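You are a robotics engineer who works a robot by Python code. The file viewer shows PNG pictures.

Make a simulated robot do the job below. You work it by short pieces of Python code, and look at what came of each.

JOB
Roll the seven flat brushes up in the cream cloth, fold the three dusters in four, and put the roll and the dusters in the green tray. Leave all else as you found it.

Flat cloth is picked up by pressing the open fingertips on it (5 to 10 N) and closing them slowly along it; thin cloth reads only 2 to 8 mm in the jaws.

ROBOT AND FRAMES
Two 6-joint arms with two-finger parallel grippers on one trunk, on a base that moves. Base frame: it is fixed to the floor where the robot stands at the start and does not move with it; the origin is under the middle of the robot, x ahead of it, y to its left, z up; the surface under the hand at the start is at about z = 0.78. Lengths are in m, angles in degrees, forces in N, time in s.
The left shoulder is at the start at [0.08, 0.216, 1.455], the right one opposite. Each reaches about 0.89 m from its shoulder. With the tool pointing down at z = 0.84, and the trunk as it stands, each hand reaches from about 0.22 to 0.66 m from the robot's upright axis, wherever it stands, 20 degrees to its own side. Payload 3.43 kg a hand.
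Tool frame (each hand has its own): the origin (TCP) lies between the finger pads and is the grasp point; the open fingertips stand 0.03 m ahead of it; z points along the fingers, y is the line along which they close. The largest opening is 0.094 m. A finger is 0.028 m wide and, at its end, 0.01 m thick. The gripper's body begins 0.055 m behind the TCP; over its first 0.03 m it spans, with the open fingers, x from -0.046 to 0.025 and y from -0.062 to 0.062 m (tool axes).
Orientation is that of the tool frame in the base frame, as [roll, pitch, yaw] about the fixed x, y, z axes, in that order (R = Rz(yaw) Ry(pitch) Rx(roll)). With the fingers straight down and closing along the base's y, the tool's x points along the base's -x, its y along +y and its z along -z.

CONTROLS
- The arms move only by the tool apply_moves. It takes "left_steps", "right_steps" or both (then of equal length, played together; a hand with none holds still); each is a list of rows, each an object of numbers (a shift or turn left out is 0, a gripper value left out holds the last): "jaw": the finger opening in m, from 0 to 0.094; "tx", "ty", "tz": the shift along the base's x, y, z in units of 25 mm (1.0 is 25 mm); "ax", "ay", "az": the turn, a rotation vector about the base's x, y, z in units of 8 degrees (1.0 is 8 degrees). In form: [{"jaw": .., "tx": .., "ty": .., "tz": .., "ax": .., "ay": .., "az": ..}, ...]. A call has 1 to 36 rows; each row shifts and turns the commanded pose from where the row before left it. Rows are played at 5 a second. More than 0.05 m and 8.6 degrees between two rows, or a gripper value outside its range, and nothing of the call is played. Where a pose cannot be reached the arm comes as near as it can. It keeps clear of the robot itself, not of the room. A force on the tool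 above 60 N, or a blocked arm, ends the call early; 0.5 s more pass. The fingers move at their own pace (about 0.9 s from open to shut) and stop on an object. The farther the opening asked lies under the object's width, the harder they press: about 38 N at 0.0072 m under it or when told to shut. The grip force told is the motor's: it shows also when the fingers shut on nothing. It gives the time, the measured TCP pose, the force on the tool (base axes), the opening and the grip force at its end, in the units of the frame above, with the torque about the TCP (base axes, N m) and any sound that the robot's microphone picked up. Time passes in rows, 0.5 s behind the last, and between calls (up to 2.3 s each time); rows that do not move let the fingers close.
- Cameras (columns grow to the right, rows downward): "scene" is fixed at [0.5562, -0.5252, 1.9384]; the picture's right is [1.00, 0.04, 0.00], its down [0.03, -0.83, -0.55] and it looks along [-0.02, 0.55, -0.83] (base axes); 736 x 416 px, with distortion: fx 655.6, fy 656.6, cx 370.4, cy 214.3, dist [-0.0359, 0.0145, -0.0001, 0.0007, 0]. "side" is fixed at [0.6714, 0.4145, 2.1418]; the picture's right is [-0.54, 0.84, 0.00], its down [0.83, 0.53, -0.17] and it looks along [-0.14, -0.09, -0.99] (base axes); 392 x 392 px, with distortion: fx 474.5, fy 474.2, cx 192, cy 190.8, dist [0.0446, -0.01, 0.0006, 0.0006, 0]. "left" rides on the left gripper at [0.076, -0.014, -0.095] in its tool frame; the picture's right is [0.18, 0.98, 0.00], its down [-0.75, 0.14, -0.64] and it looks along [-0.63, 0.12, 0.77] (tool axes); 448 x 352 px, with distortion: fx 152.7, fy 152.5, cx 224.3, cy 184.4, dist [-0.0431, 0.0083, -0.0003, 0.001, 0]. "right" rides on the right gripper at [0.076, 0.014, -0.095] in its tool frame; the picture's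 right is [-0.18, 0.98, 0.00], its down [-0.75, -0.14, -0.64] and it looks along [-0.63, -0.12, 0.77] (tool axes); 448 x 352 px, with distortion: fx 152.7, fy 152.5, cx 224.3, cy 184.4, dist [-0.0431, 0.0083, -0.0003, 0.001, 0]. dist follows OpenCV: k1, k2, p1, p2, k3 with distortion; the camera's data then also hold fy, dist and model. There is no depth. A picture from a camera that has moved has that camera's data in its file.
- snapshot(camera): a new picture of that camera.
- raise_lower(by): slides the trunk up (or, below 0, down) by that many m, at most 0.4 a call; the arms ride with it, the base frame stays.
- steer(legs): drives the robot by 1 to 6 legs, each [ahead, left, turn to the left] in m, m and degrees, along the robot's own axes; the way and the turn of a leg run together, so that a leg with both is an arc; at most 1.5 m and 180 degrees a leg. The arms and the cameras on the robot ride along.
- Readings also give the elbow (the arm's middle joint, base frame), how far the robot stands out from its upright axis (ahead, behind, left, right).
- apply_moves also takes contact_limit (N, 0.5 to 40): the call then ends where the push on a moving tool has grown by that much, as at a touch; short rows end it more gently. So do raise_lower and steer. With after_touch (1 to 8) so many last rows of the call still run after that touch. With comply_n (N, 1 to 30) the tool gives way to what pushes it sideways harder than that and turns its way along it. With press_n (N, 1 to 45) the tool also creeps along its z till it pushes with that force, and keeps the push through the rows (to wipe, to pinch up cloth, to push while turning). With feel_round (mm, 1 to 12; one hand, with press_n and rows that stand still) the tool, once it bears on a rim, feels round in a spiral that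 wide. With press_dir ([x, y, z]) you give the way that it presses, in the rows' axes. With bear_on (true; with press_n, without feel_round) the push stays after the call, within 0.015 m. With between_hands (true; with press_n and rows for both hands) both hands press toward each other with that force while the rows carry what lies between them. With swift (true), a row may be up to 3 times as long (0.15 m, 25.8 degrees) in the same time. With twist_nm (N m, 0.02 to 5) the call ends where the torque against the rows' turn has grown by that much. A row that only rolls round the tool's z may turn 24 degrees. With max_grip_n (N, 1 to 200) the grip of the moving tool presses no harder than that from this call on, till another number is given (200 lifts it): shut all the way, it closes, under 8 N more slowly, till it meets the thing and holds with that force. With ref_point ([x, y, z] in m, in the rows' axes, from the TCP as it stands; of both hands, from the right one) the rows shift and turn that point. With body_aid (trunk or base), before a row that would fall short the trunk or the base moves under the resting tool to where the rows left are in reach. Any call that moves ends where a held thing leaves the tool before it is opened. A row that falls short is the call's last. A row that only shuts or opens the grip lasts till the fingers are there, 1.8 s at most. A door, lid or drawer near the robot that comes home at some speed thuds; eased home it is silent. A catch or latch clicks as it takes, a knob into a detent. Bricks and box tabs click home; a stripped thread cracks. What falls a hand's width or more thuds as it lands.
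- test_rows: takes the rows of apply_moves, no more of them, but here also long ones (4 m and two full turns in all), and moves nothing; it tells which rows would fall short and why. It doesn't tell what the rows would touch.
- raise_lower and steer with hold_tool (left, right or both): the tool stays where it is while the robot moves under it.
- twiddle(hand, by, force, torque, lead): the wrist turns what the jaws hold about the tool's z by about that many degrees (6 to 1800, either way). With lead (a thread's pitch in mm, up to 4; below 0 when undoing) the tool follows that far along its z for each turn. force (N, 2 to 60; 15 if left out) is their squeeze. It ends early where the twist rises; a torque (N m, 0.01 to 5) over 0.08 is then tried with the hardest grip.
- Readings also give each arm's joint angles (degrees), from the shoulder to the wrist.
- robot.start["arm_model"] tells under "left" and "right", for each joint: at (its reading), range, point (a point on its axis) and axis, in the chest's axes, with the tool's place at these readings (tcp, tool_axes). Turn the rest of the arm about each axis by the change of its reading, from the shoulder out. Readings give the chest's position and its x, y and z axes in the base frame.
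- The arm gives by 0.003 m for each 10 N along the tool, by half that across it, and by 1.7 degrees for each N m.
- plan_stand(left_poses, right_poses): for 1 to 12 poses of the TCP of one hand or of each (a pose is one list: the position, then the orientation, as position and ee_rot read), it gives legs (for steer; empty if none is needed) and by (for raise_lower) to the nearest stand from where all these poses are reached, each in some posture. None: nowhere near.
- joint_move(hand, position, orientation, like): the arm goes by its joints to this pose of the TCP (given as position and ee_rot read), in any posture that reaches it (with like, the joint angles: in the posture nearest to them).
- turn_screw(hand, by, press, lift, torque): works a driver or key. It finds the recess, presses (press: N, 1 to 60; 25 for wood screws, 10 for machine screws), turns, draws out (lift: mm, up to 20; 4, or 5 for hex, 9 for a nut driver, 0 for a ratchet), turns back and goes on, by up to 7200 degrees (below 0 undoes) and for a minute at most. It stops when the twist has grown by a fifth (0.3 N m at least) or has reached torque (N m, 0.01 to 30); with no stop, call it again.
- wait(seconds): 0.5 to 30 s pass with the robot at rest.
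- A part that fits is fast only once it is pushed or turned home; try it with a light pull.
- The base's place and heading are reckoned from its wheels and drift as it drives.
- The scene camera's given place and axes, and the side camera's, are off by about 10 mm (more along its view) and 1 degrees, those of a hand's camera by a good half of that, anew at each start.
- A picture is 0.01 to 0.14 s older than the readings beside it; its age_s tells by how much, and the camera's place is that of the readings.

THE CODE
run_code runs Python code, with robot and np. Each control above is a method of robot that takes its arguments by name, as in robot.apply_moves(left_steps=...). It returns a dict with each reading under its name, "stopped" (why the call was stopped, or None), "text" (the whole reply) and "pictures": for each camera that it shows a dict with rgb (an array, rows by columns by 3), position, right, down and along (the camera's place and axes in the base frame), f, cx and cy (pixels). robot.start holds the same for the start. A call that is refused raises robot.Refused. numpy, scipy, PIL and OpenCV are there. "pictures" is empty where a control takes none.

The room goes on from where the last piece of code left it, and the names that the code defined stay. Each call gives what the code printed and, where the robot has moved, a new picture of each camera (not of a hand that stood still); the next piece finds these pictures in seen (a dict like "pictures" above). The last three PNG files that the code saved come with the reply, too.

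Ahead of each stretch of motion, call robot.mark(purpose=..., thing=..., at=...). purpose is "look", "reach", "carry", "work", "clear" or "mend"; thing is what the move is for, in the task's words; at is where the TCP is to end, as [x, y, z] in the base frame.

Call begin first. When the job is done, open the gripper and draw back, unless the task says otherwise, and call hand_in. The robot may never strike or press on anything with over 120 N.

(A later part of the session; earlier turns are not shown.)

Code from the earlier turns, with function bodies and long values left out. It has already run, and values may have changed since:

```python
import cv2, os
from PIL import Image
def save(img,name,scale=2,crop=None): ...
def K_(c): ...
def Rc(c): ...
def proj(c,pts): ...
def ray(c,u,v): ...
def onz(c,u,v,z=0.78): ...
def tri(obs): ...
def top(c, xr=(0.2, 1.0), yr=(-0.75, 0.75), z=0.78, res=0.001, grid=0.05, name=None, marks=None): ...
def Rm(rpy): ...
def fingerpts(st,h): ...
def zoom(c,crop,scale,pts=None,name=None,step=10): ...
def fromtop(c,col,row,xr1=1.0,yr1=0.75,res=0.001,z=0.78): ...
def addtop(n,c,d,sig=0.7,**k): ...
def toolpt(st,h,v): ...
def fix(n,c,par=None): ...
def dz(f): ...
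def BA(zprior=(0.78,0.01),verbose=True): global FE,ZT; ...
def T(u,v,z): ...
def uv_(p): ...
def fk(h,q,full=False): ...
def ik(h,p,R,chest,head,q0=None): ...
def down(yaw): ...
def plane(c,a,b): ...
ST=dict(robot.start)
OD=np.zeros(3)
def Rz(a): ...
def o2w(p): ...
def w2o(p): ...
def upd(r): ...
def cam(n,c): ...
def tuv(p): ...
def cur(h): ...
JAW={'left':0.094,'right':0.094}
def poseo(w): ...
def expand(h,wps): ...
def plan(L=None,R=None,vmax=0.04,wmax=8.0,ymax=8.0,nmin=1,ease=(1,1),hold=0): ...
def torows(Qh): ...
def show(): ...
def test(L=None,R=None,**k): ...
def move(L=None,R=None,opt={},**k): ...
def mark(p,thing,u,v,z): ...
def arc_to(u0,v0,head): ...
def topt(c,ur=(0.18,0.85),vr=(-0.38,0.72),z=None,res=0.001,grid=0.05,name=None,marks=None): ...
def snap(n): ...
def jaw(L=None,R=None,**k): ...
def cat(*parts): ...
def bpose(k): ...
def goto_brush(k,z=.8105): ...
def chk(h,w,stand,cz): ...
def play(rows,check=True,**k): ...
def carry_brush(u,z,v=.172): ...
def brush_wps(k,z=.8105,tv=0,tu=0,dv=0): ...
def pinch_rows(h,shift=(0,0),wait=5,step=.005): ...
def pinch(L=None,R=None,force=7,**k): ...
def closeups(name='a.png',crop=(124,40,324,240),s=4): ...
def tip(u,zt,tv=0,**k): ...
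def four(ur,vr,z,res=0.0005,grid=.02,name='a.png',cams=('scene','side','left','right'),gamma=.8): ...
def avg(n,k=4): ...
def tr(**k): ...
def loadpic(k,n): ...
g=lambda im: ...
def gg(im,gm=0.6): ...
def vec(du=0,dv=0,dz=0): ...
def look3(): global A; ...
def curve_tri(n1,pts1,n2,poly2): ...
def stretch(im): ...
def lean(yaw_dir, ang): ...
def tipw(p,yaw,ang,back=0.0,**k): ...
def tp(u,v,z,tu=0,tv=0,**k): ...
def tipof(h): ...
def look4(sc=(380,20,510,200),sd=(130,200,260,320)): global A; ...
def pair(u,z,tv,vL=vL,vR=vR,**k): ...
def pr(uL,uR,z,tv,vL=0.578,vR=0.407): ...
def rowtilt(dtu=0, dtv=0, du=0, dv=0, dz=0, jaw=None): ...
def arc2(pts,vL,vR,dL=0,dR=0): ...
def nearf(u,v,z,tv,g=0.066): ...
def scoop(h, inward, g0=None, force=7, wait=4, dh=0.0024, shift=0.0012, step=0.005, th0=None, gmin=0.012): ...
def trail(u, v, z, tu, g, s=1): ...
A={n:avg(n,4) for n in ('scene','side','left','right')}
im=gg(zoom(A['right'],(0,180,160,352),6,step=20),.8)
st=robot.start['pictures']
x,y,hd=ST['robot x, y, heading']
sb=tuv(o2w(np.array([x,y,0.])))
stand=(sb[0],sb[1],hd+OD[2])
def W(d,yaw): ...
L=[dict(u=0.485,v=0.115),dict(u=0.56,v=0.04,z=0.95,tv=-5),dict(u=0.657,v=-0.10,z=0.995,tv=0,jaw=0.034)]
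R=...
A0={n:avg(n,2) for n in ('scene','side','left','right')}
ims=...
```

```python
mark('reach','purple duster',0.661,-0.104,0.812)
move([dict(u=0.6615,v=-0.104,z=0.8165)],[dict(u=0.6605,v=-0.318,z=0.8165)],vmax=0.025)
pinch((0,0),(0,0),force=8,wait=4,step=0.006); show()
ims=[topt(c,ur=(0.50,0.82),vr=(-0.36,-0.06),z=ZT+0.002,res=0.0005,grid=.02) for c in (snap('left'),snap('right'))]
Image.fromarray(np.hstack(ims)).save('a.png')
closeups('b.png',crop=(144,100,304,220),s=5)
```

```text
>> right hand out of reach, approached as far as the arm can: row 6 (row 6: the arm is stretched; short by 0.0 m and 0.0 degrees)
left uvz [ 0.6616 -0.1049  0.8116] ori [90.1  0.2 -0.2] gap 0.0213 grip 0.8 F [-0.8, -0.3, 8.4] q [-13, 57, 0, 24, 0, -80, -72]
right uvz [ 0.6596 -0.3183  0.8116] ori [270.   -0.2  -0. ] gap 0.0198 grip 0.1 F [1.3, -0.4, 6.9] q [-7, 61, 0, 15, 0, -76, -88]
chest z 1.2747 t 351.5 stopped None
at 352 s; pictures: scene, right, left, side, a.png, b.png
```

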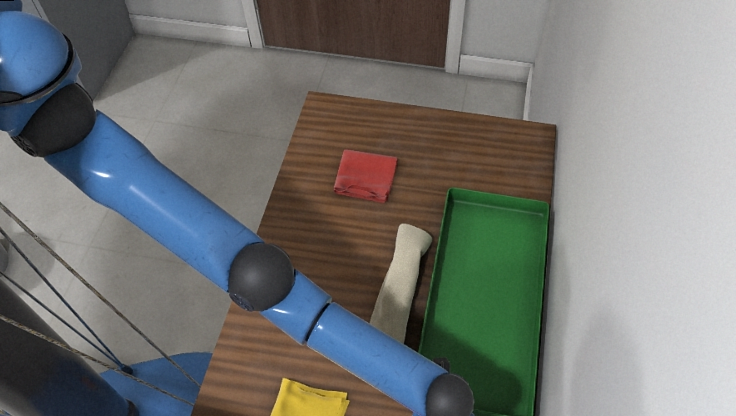

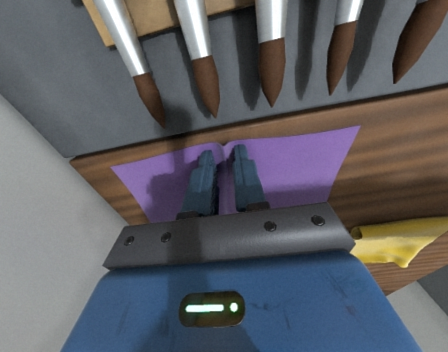

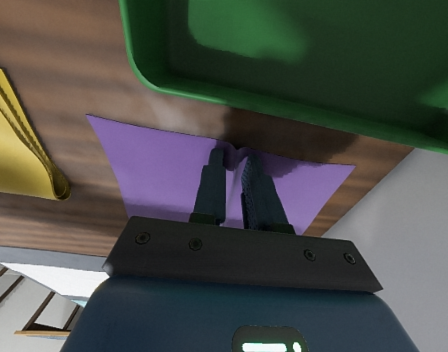

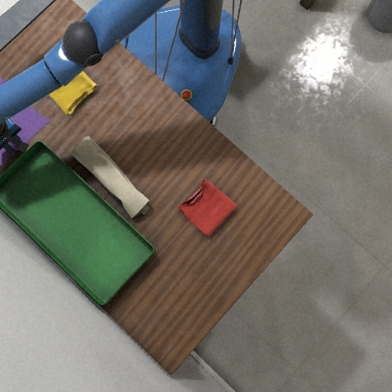

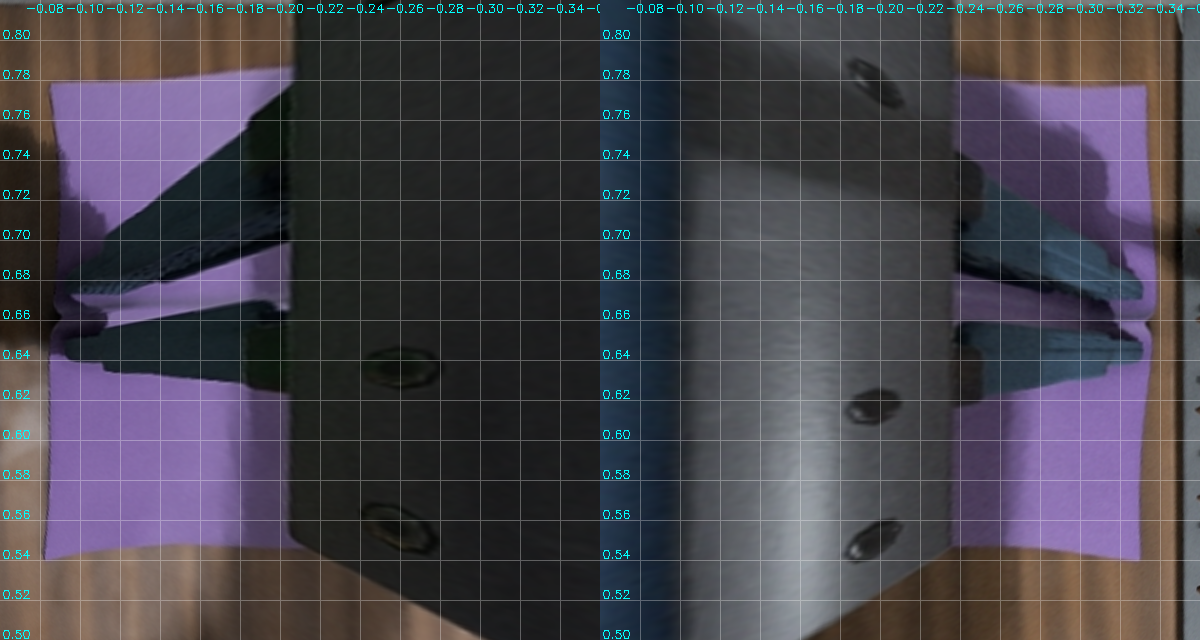

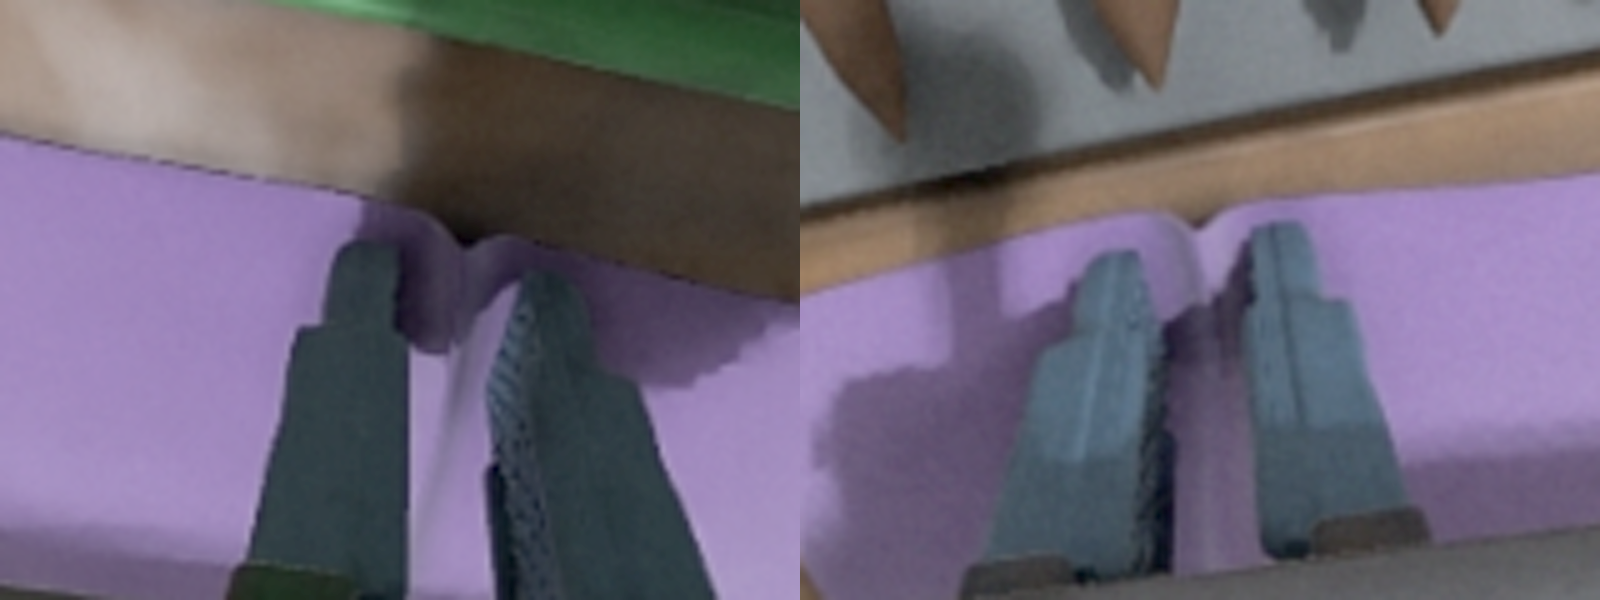

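```python
rows={h:[{'jaw':0.0135},{'jaw':0.0},{'jaw':0.0},{'jaw':0.0}] for h in('left','right')}
play(rows,check=False,max_grip_n=200); show()
ims=[topt(c,ur=(0.50,0.82),vr=(-0.36,-0.06),z=ZT+0.002,res=0.0005,grid=.02) for c in (snap('left'),snap('right'))]
Image.fromarray(np.hstack(ims)).save('a.png')
closeups('b.png',crop=(144,100,304,220),s=5)
```

```text
left uvz [ 0.6619 -0.1047  0.8116] ori [90.1  0.2 -0.2] gap 0.0027 grip 6.7 F [-1.4, -1.2, 8.9] q [-13, 57, 0, 23, 0, -80, -72]
right uvz [ 0.6593 -0.3183  0.8117] ori [270.    0.2  -0.2] gap 0.0027 grip 4.8 F [0.7, -2.0, 6.2] q [-7, 59, 0, 18, 0, -77, -88]
chest z 1.2747 t 357.7 stopped None
at 358 s; pictures: scene, right, left, side, a.png, b.png
```

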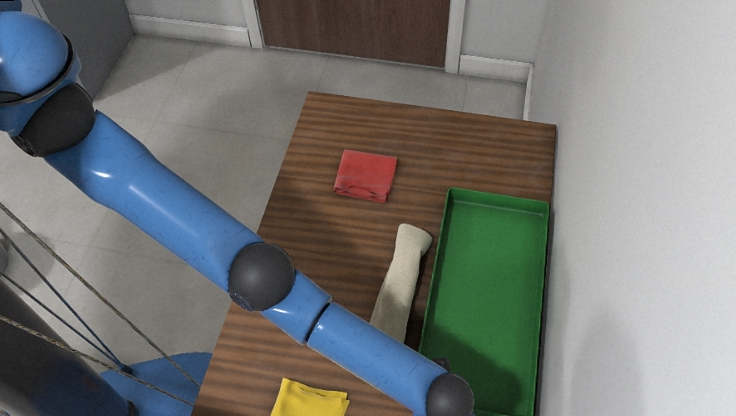

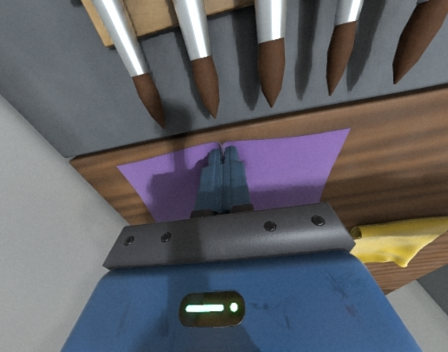

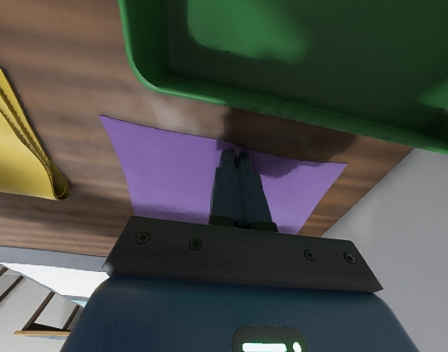

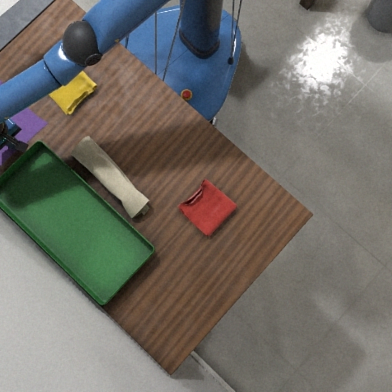

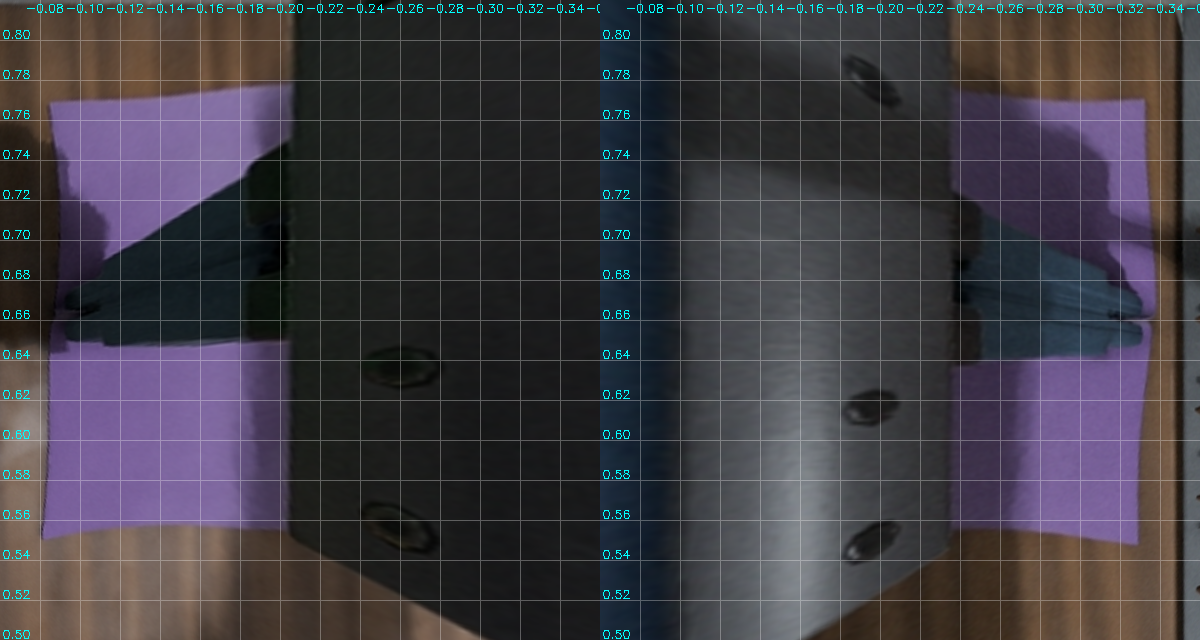

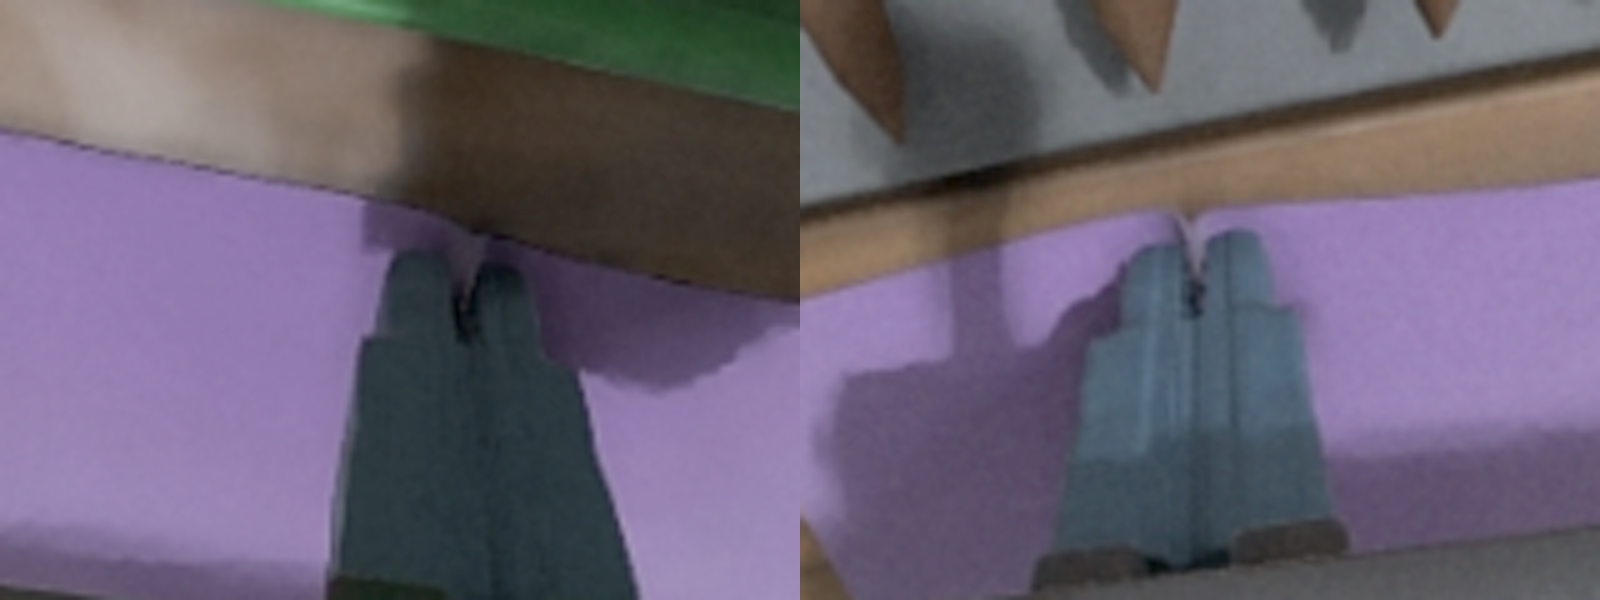

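```python
show()
print(OD, JAW, ZT)
```

```text
left uvz [ 0.6619 -0.1047  0.8116] ori [90.1  0.2 -0.2] gap 0.0027 grip 6.7 F [-1.4, -1.2, 8.9] q [-13, 57, 0, 23, 0, -80, -72]
right uvz [ 0.6593 -0.3183  0.8117] ori [270.    0.2  -0.2] gap 0.0027 grip 4.8 F [0.7, -2.0, 6.2] q [-7, 59, 0, 18, 0, -77, -88]
chest z 1.2747 t 357.7 stopped None
[0.00288953 0.00241809 0.3       ] {'left': 0.0, 'right': 0.0} 0.7773891747946607
at 358 s; pictures: none, as the robot has not moved
```

```python
four((0.45,0.85),(-0.42,0.0),0.783,res=0.0008,grid=0.05,name='a.png')
Image.fromarray(cv2.resize(snap('scene')['rgb'],None,fx=2,fy=2,interpolation=cv2.INTER_CUBIC)).save('b.png')
closeups('c.png')
```

```text
at 358 s; pictures: a.png, b.png, c.png
```

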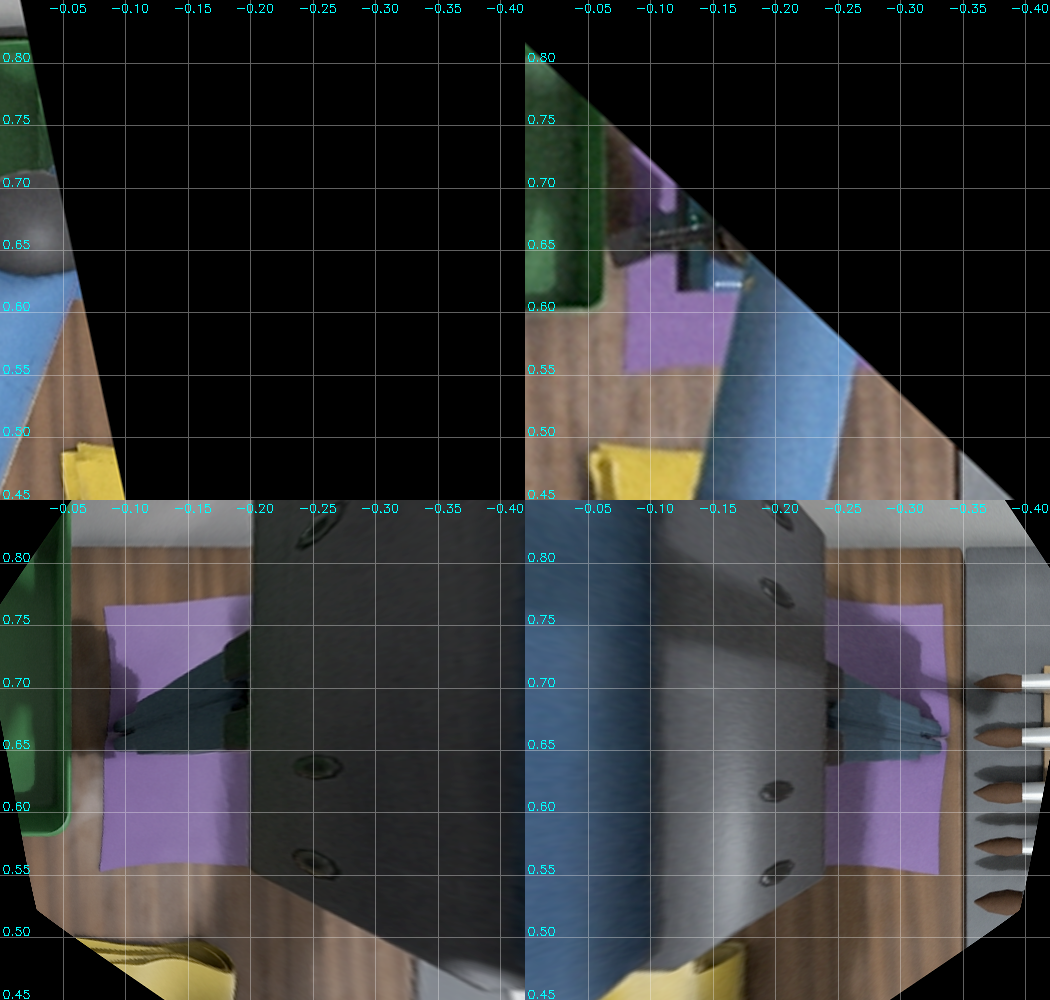

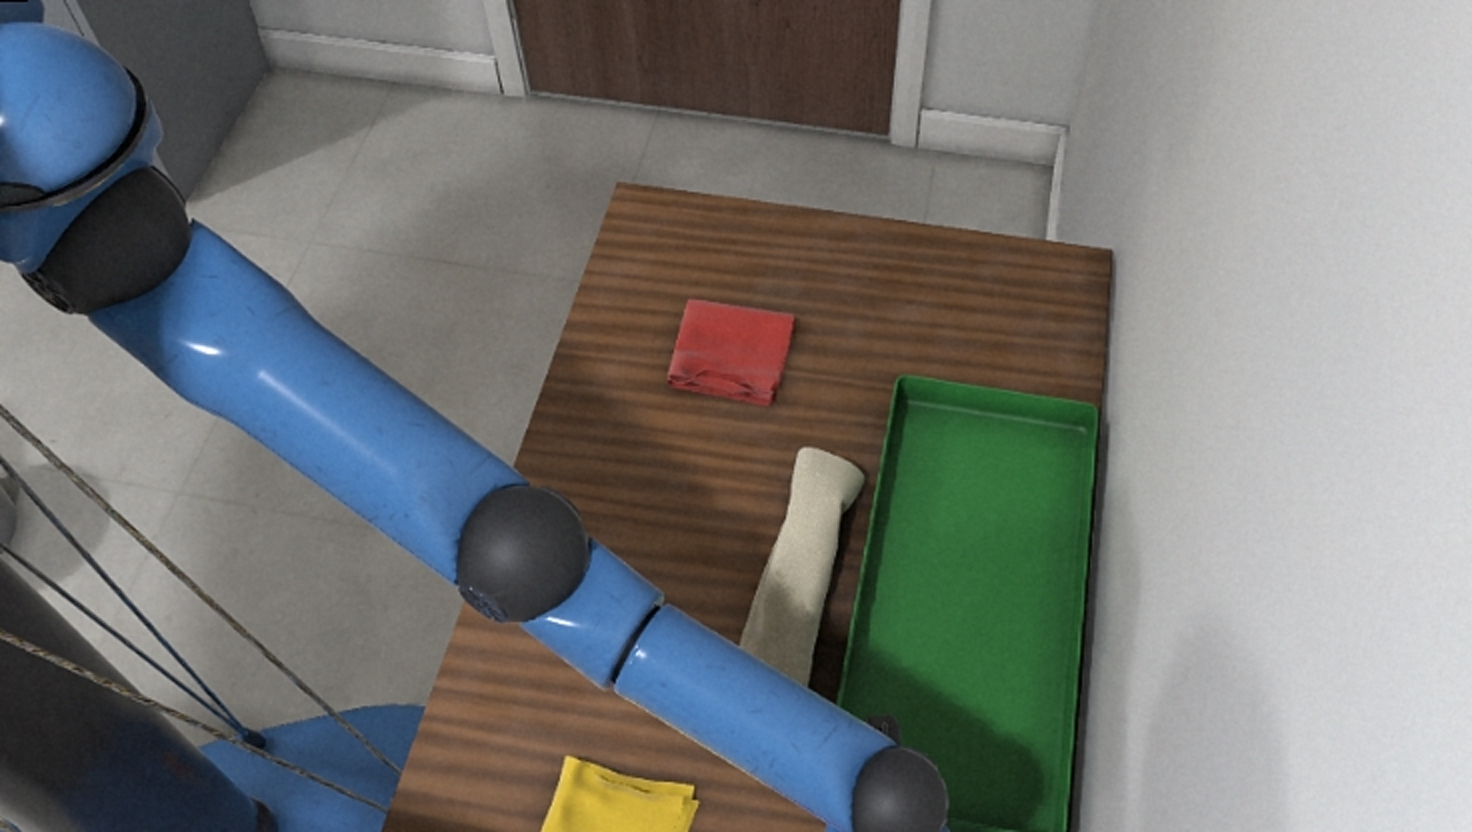

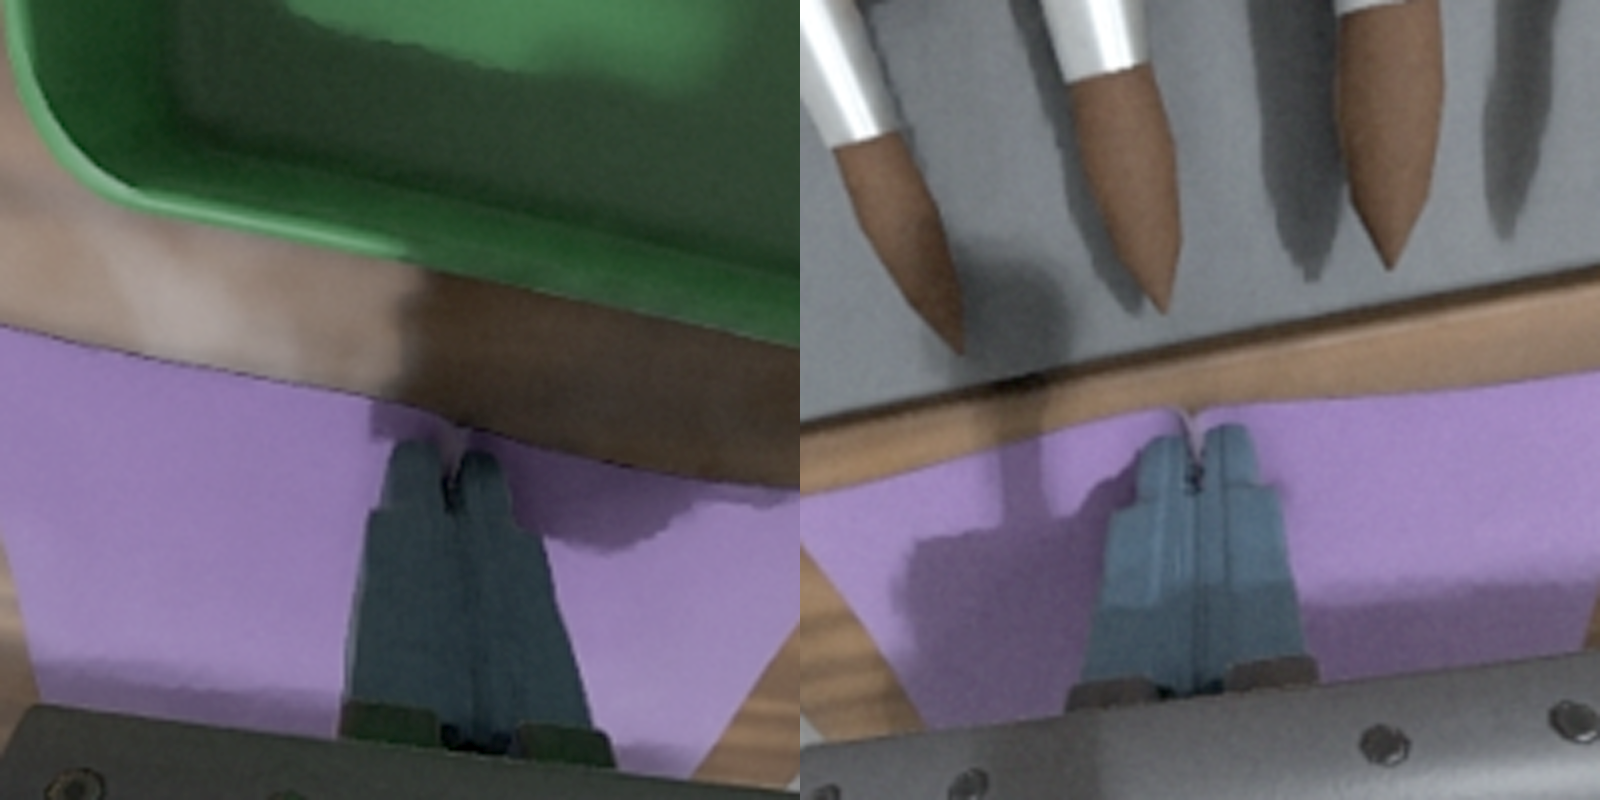

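```python
mark('work','purple duster',0.65,-0.21,0.933)
L=[tp(0.660,-0.1047,0.83,0,-5,yaw=90),tp(0.658,-0.1047,0.906,0,-15)]
R=[tp(0.658,-0.3183,0.83,0,-5,yaw=270),tp(0.658,-0.3183,0.906,0,-15)]
move(L=L,R=R,vmax=0.02)
show(); print(tipof('left'),tipof('right'))
closeups('a.png',crop=(74,20,374,280),s=3)
```

```text
left uvz [ 0.65   -0.1047  0.9312] ori [ 89.7  -0.1 -14.5] gap 0.0027 grip 6.8 F [0.0, -0.1, -0.3] q [-15, 41, 0, 74, -5, -102, -72]
right uvz [ 0.6519 -0.3182  0.9312] ori [269.9  -0.1 -14.8] gap 0.0027 grip 4.7 F [1.7, -0.7, 0.3] q [-7, 42, 0, 74, -1, -100, -88]
chest z 1.2746 t 359.7 stopped None
[ 0.6575 -0.1047  0.9022] [ 0.6596 -0.3182  0.9022]
at 360 s; pictures: scene, right, left, side, a.png
```

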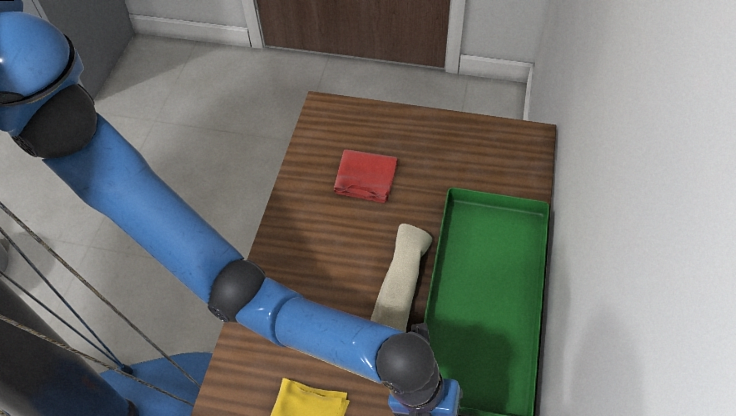

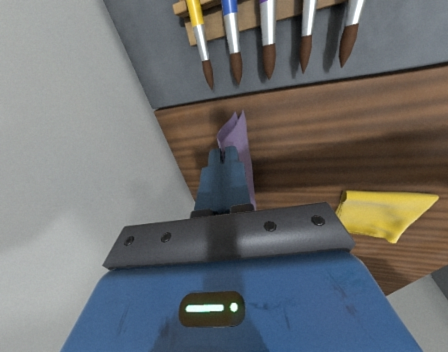

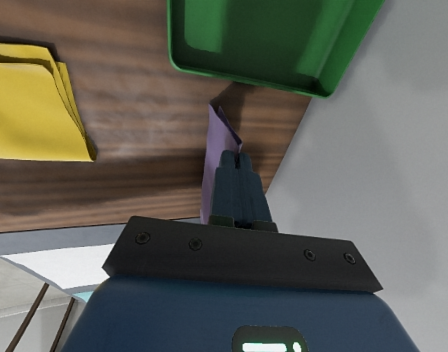

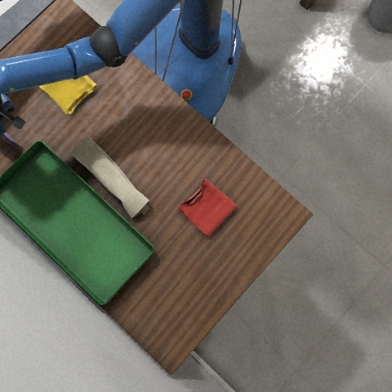

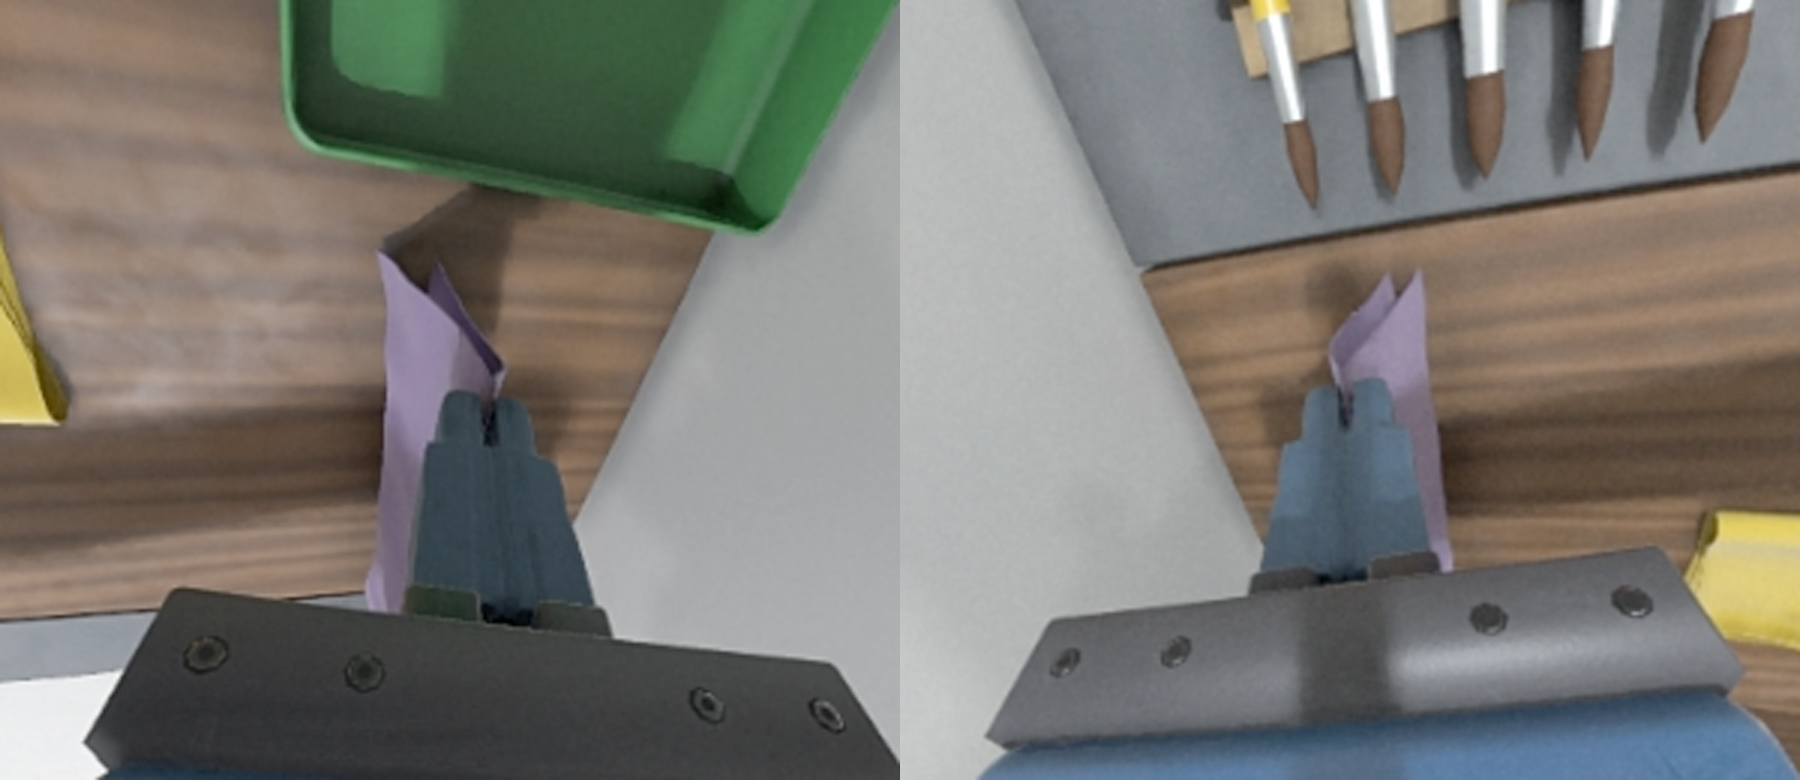

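```python
A={n:avg(n) for n in('left','right','side','scene')}
for n,pts in(('left',[(378,251),(437,262)]),('right',[(1421-900,270),(1389-900,273)])):
    for p in pts:
        x=74+p[0]/3-0.5; y=20+p[1]/3-0.5
        print(n,p,[np.round(tuv(onz(A[n],x,y,z)),4).tolist() for z in(0.782,0.79,0.80)])
Image.fromarray(gg(zoom(A['side'],(0,90,70,180),10))).save('a.png')
```

```text
left (378, 251) [[0.6402, -0.085, 0.782], [0.6391, -0.0831, 0.79], [0.6377, -0.0807, 0.8]]
left (437, 262) [[0.6686, -0.0865, 0.782], [0.6664, -0.0846, 0.79], [0.6638, -0.0822, 0.8]]
right (521, 270) [[0.6539, -0.3291, 0.782], [0.6526, -0.3313, 0.79], [0.6509, -0.3339, 0.8]]
right (489, 273) [[0.67, -0.3296, 0.782], [0.6681, -0.3318, 0.79], [0.6658, -0.3344, 0.8]]
at 361 s; pictures: a.png
```

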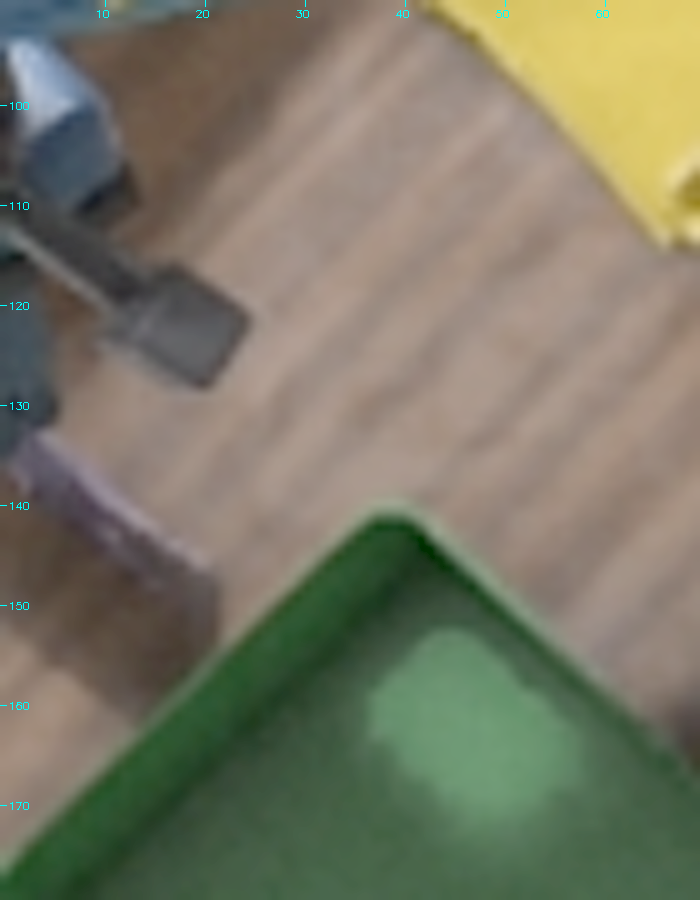

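```python
pts=[(0.655,0.889,-15),(0.632,0.887,-17),(0.598,0.878,-22),(0.563,0.85,-28),(0.538,0.815,-33),(0.527,0.795,-35)]
L,R=arc2(pts,-0.1047,-0.3165,dL=0,dR=0.002)
mark('work','purple duster',0.51,-0.21,0.82)
move(L=L,R=R,vmax=0.016)
show(); print(tipof('left'),tipof('right'))
four((0.45,0.75),(-0.38,-0.03),0.784,res=0.0006,grid=0.02,name='a.png')
closeups('b.png',crop=(74,20,374,280),s=3)
```

```text
left uvz [ 0.509  -0.1042  0.819 ] ori [ 89.8  -0.  -35.2] gap 0.0027 grip 6.7 F [2.0, 1.3, -0.5] q [-26, 5, 0, 104, -17, -78, -61]
right uvz [ 0.5116 -0.3161  0.8191] ori [269.8  -0.  -34.7] gap 0.0027 grip 4.8 F [1.3, -2.1, 1.7] q [-9, 3, 0, 107, -2, -75, -86]
chest z 1.2746 t 364.0 stopped None
[ 0.5263 -0.1042  0.7945] [ 0.5286 -0.3161  0.7944]
at 364 s; pictures: scene, right, left, side, a.png, b.png
```

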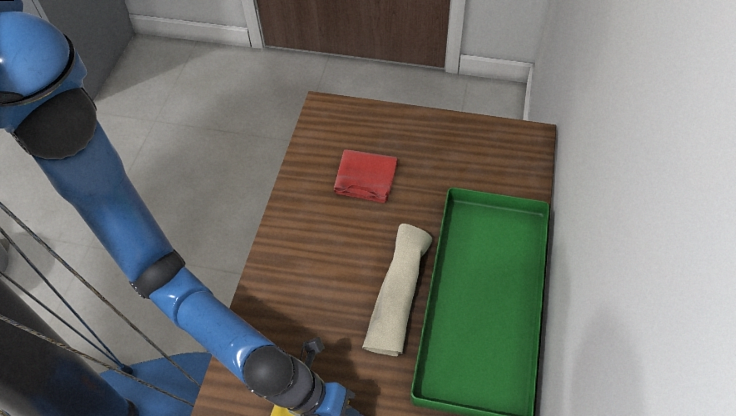

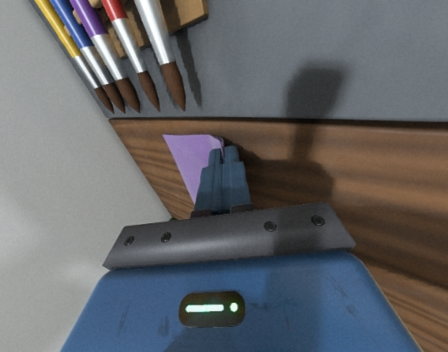

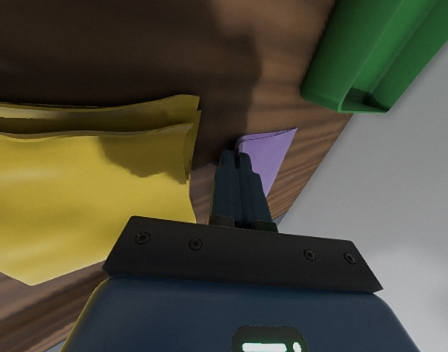

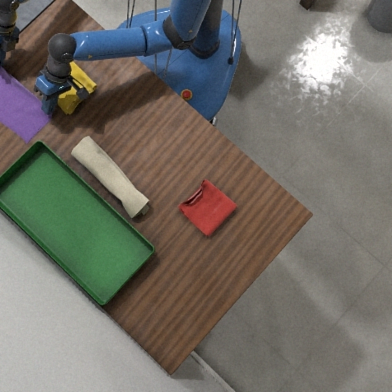

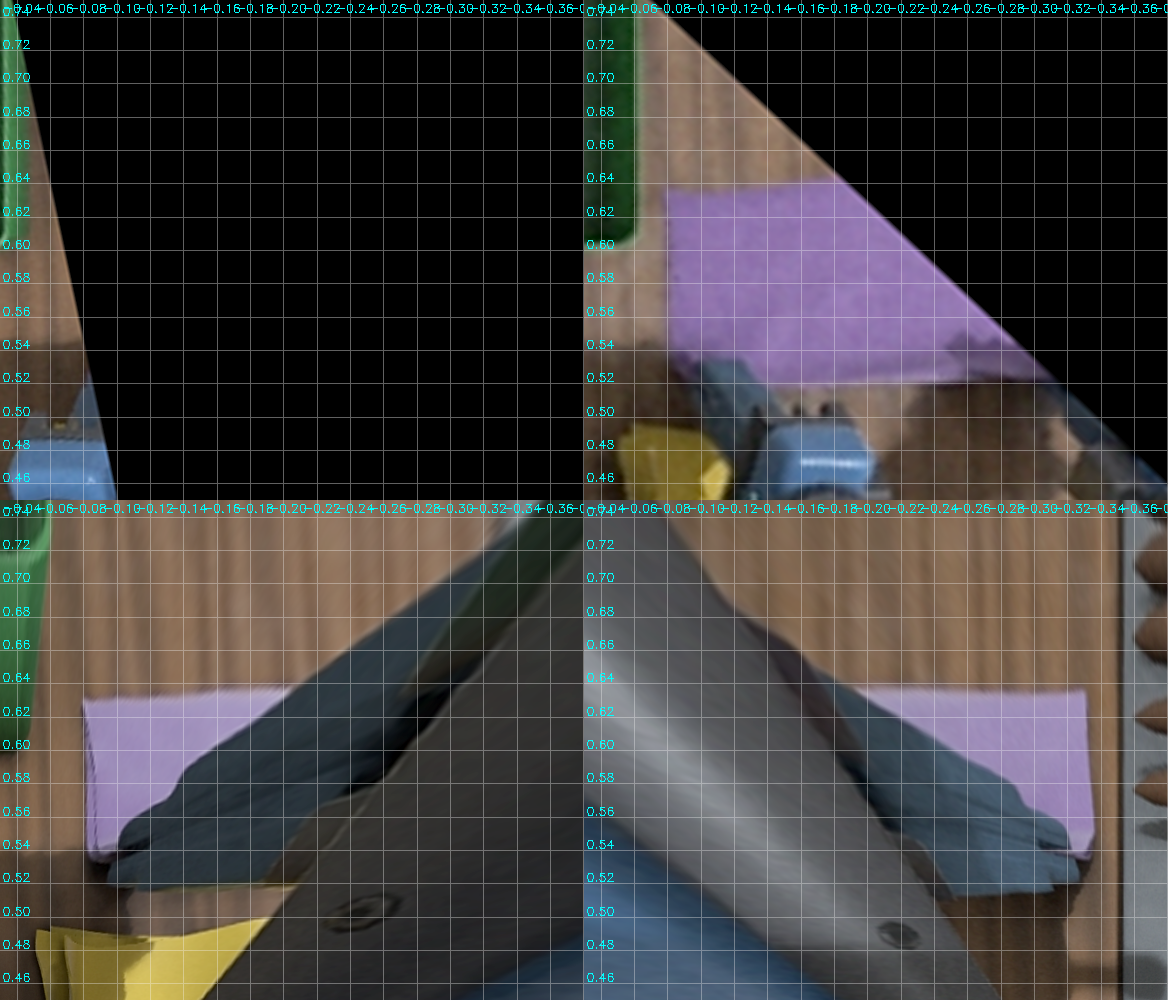

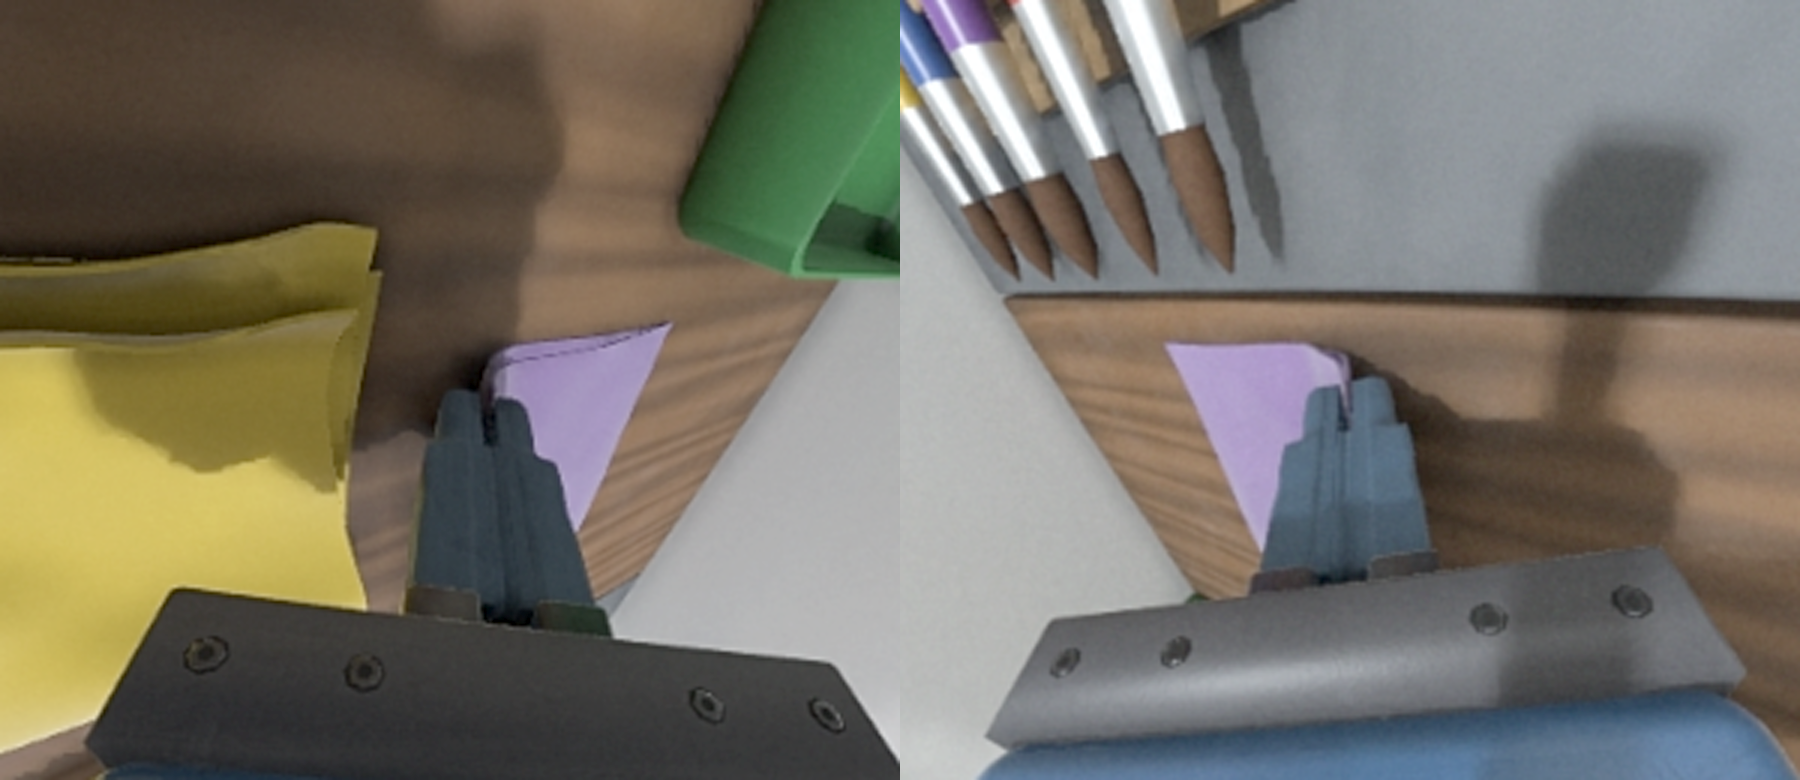

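```python
mark('clear','purple duster',0.50,-0.21,0.85)
L=[tp(0.524,-0.1042,0.798,0,-35,jaw=0.024),tp(0.516,-0.1042,0.812,0,-35,jaw=0.028),tp(0.515,-0.1042,0.83,0,-28,jaw=0.03)]
R=[tp(0.526,-0.3161,0.798,0,-35,jaw=0.024),tp(0.518,-0.3161,0.812,0,-35,jaw=0.028),tp(0.517,-0.3161,0.83,0,-28,jaw=0.03)]
move(L=L,R=R,vmax=0.012,ease=(1,0))
mark('reach','purple duster',0.575,-0.314,0.85)
L=[tp(0.52,-0.05,0.865,0,-15,jaw=0.05),tp(0.52,0.12,0.89,0,-5,jaw=0.088,yaw=90)]
R=[tp(0.54,-0.315,0.85,1,-12,jaw=0.04,yaw=240),tp(0.574,-0.314,0.815,2.6,0,jaw=0.05,yaw=180)]
move(L=L,R=R,vmax=0.035,ease=(0,1))
show(); print(tipof('left'),tipof('right'))
four((0.45,0.70),(-0.38,-0.03),0.783,res=0.0005,grid=0.02,name='a.png',cams=('side','right'))
Image.fromarray(gg(zoom(snap('right'),(124,40,324,240),5),0.8)).save('b.png')
```

```text
Traceback (most recent call last):
  File "code145", line 8, in <module>
    move(L=L,R=R,vmax=0.035,ease=(0,1))
    ~~~~^^^^^^^^^^^^^^^^^^^^^^^^^^^^^^^
  File "code8", line 89, in move
    rows,Q=plan(L,R,**k); return play(rows,**opt)
                                 ~~~~^^^^^^^^^^^^
  File "code16", line 6, in play
    if 'every row is in reach' not in t: raise RuntimeError(t)
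                                         ^^^^^^^^^^^^^^^^^^^^^
RuntimeError: left hand would fall short: row 7, 8, 9, 10, 11 (row 7: joint 5 at its end (1 is at the shoulder); short by 0.019 m and 2.0 degrees; the last pose is in reach with the trunk moved by 0.1 m; with body_aid the robot looks for a place from which the rows are in reach)
at 366 s; pictures: scene, right, left, side
```

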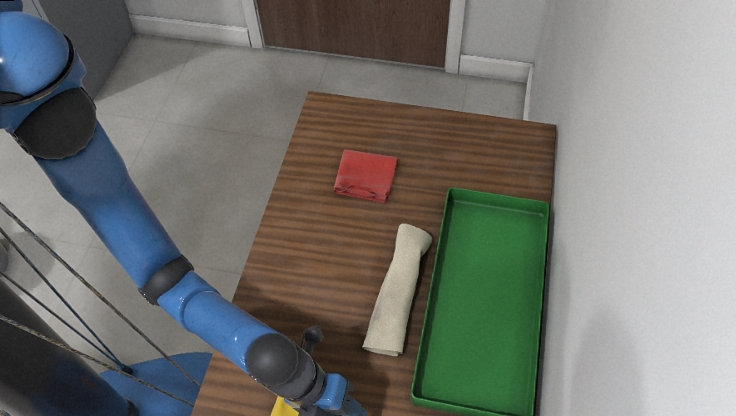

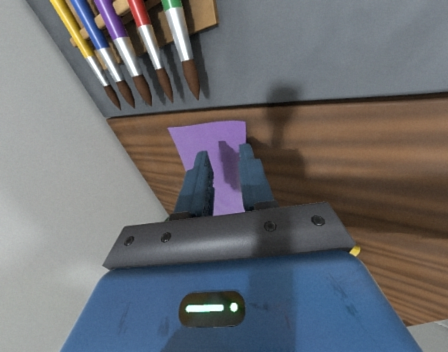

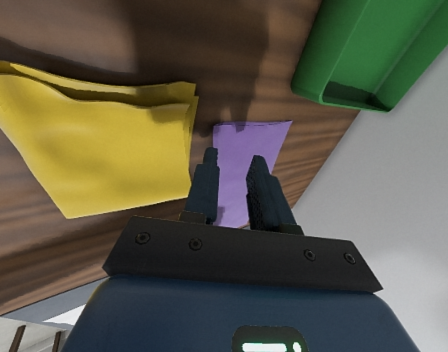

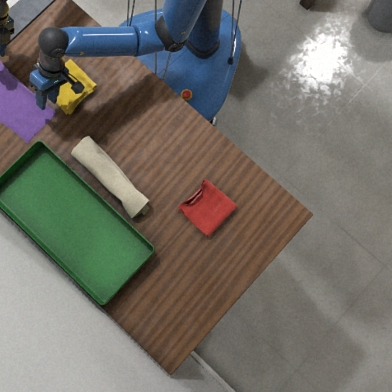

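```python
mark('reach','purple duster',0.575,-0.314,0.845)
L=[tp(0.52,-0.05,0.86,0,-22,jaw=0.05),tp(0.53,0.11,0.875,0,-16,jaw=0.088,yaw=90)]
R=[tp(0.54,-0.315,0.84,1,-14,jaw=0.04,yaw=240),tp(0.574,-0.314,0.812,2.6,0,jaw=0.046,yaw=180)]
move(L=L,R=R,vmax=0.035)
show(); print(tipof('left'),tipof('right'))
four((0.45,0.70),(-0.38,-0.03),0.783,res=0.0005,grid=0.02,name='a.png',cams=('side','right'))
Image.fromarray(gg(zoom(snap('right'),(124,40,324,240),5),0.8)).save('b.png')
```

```text
left uvz [0.522  0.1099 0.9033] ori [ 90.2   0.6 -16.3] gap 0.0866 grip 0.0 F [0.6, -0.5, 0.1] q [8, 15, 0, 113, 0, -112, -92]
right uvz [ 0.5743 -0.3159  0.8416] ori [180.3   2.4  -0.1] gap 0.0441 grip 0.1 F [0.9, -0.8, 2.1] q [-6, 34, 0, 73, 2, -106, 2]
chest z 1.2746 t 369.2 stopped None
[0.5304 0.1102 0.8745] [ 0.5744 -0.3146  0.8116]
at 369 s; pictures: scene, right, left, side, a.png, b.png
```

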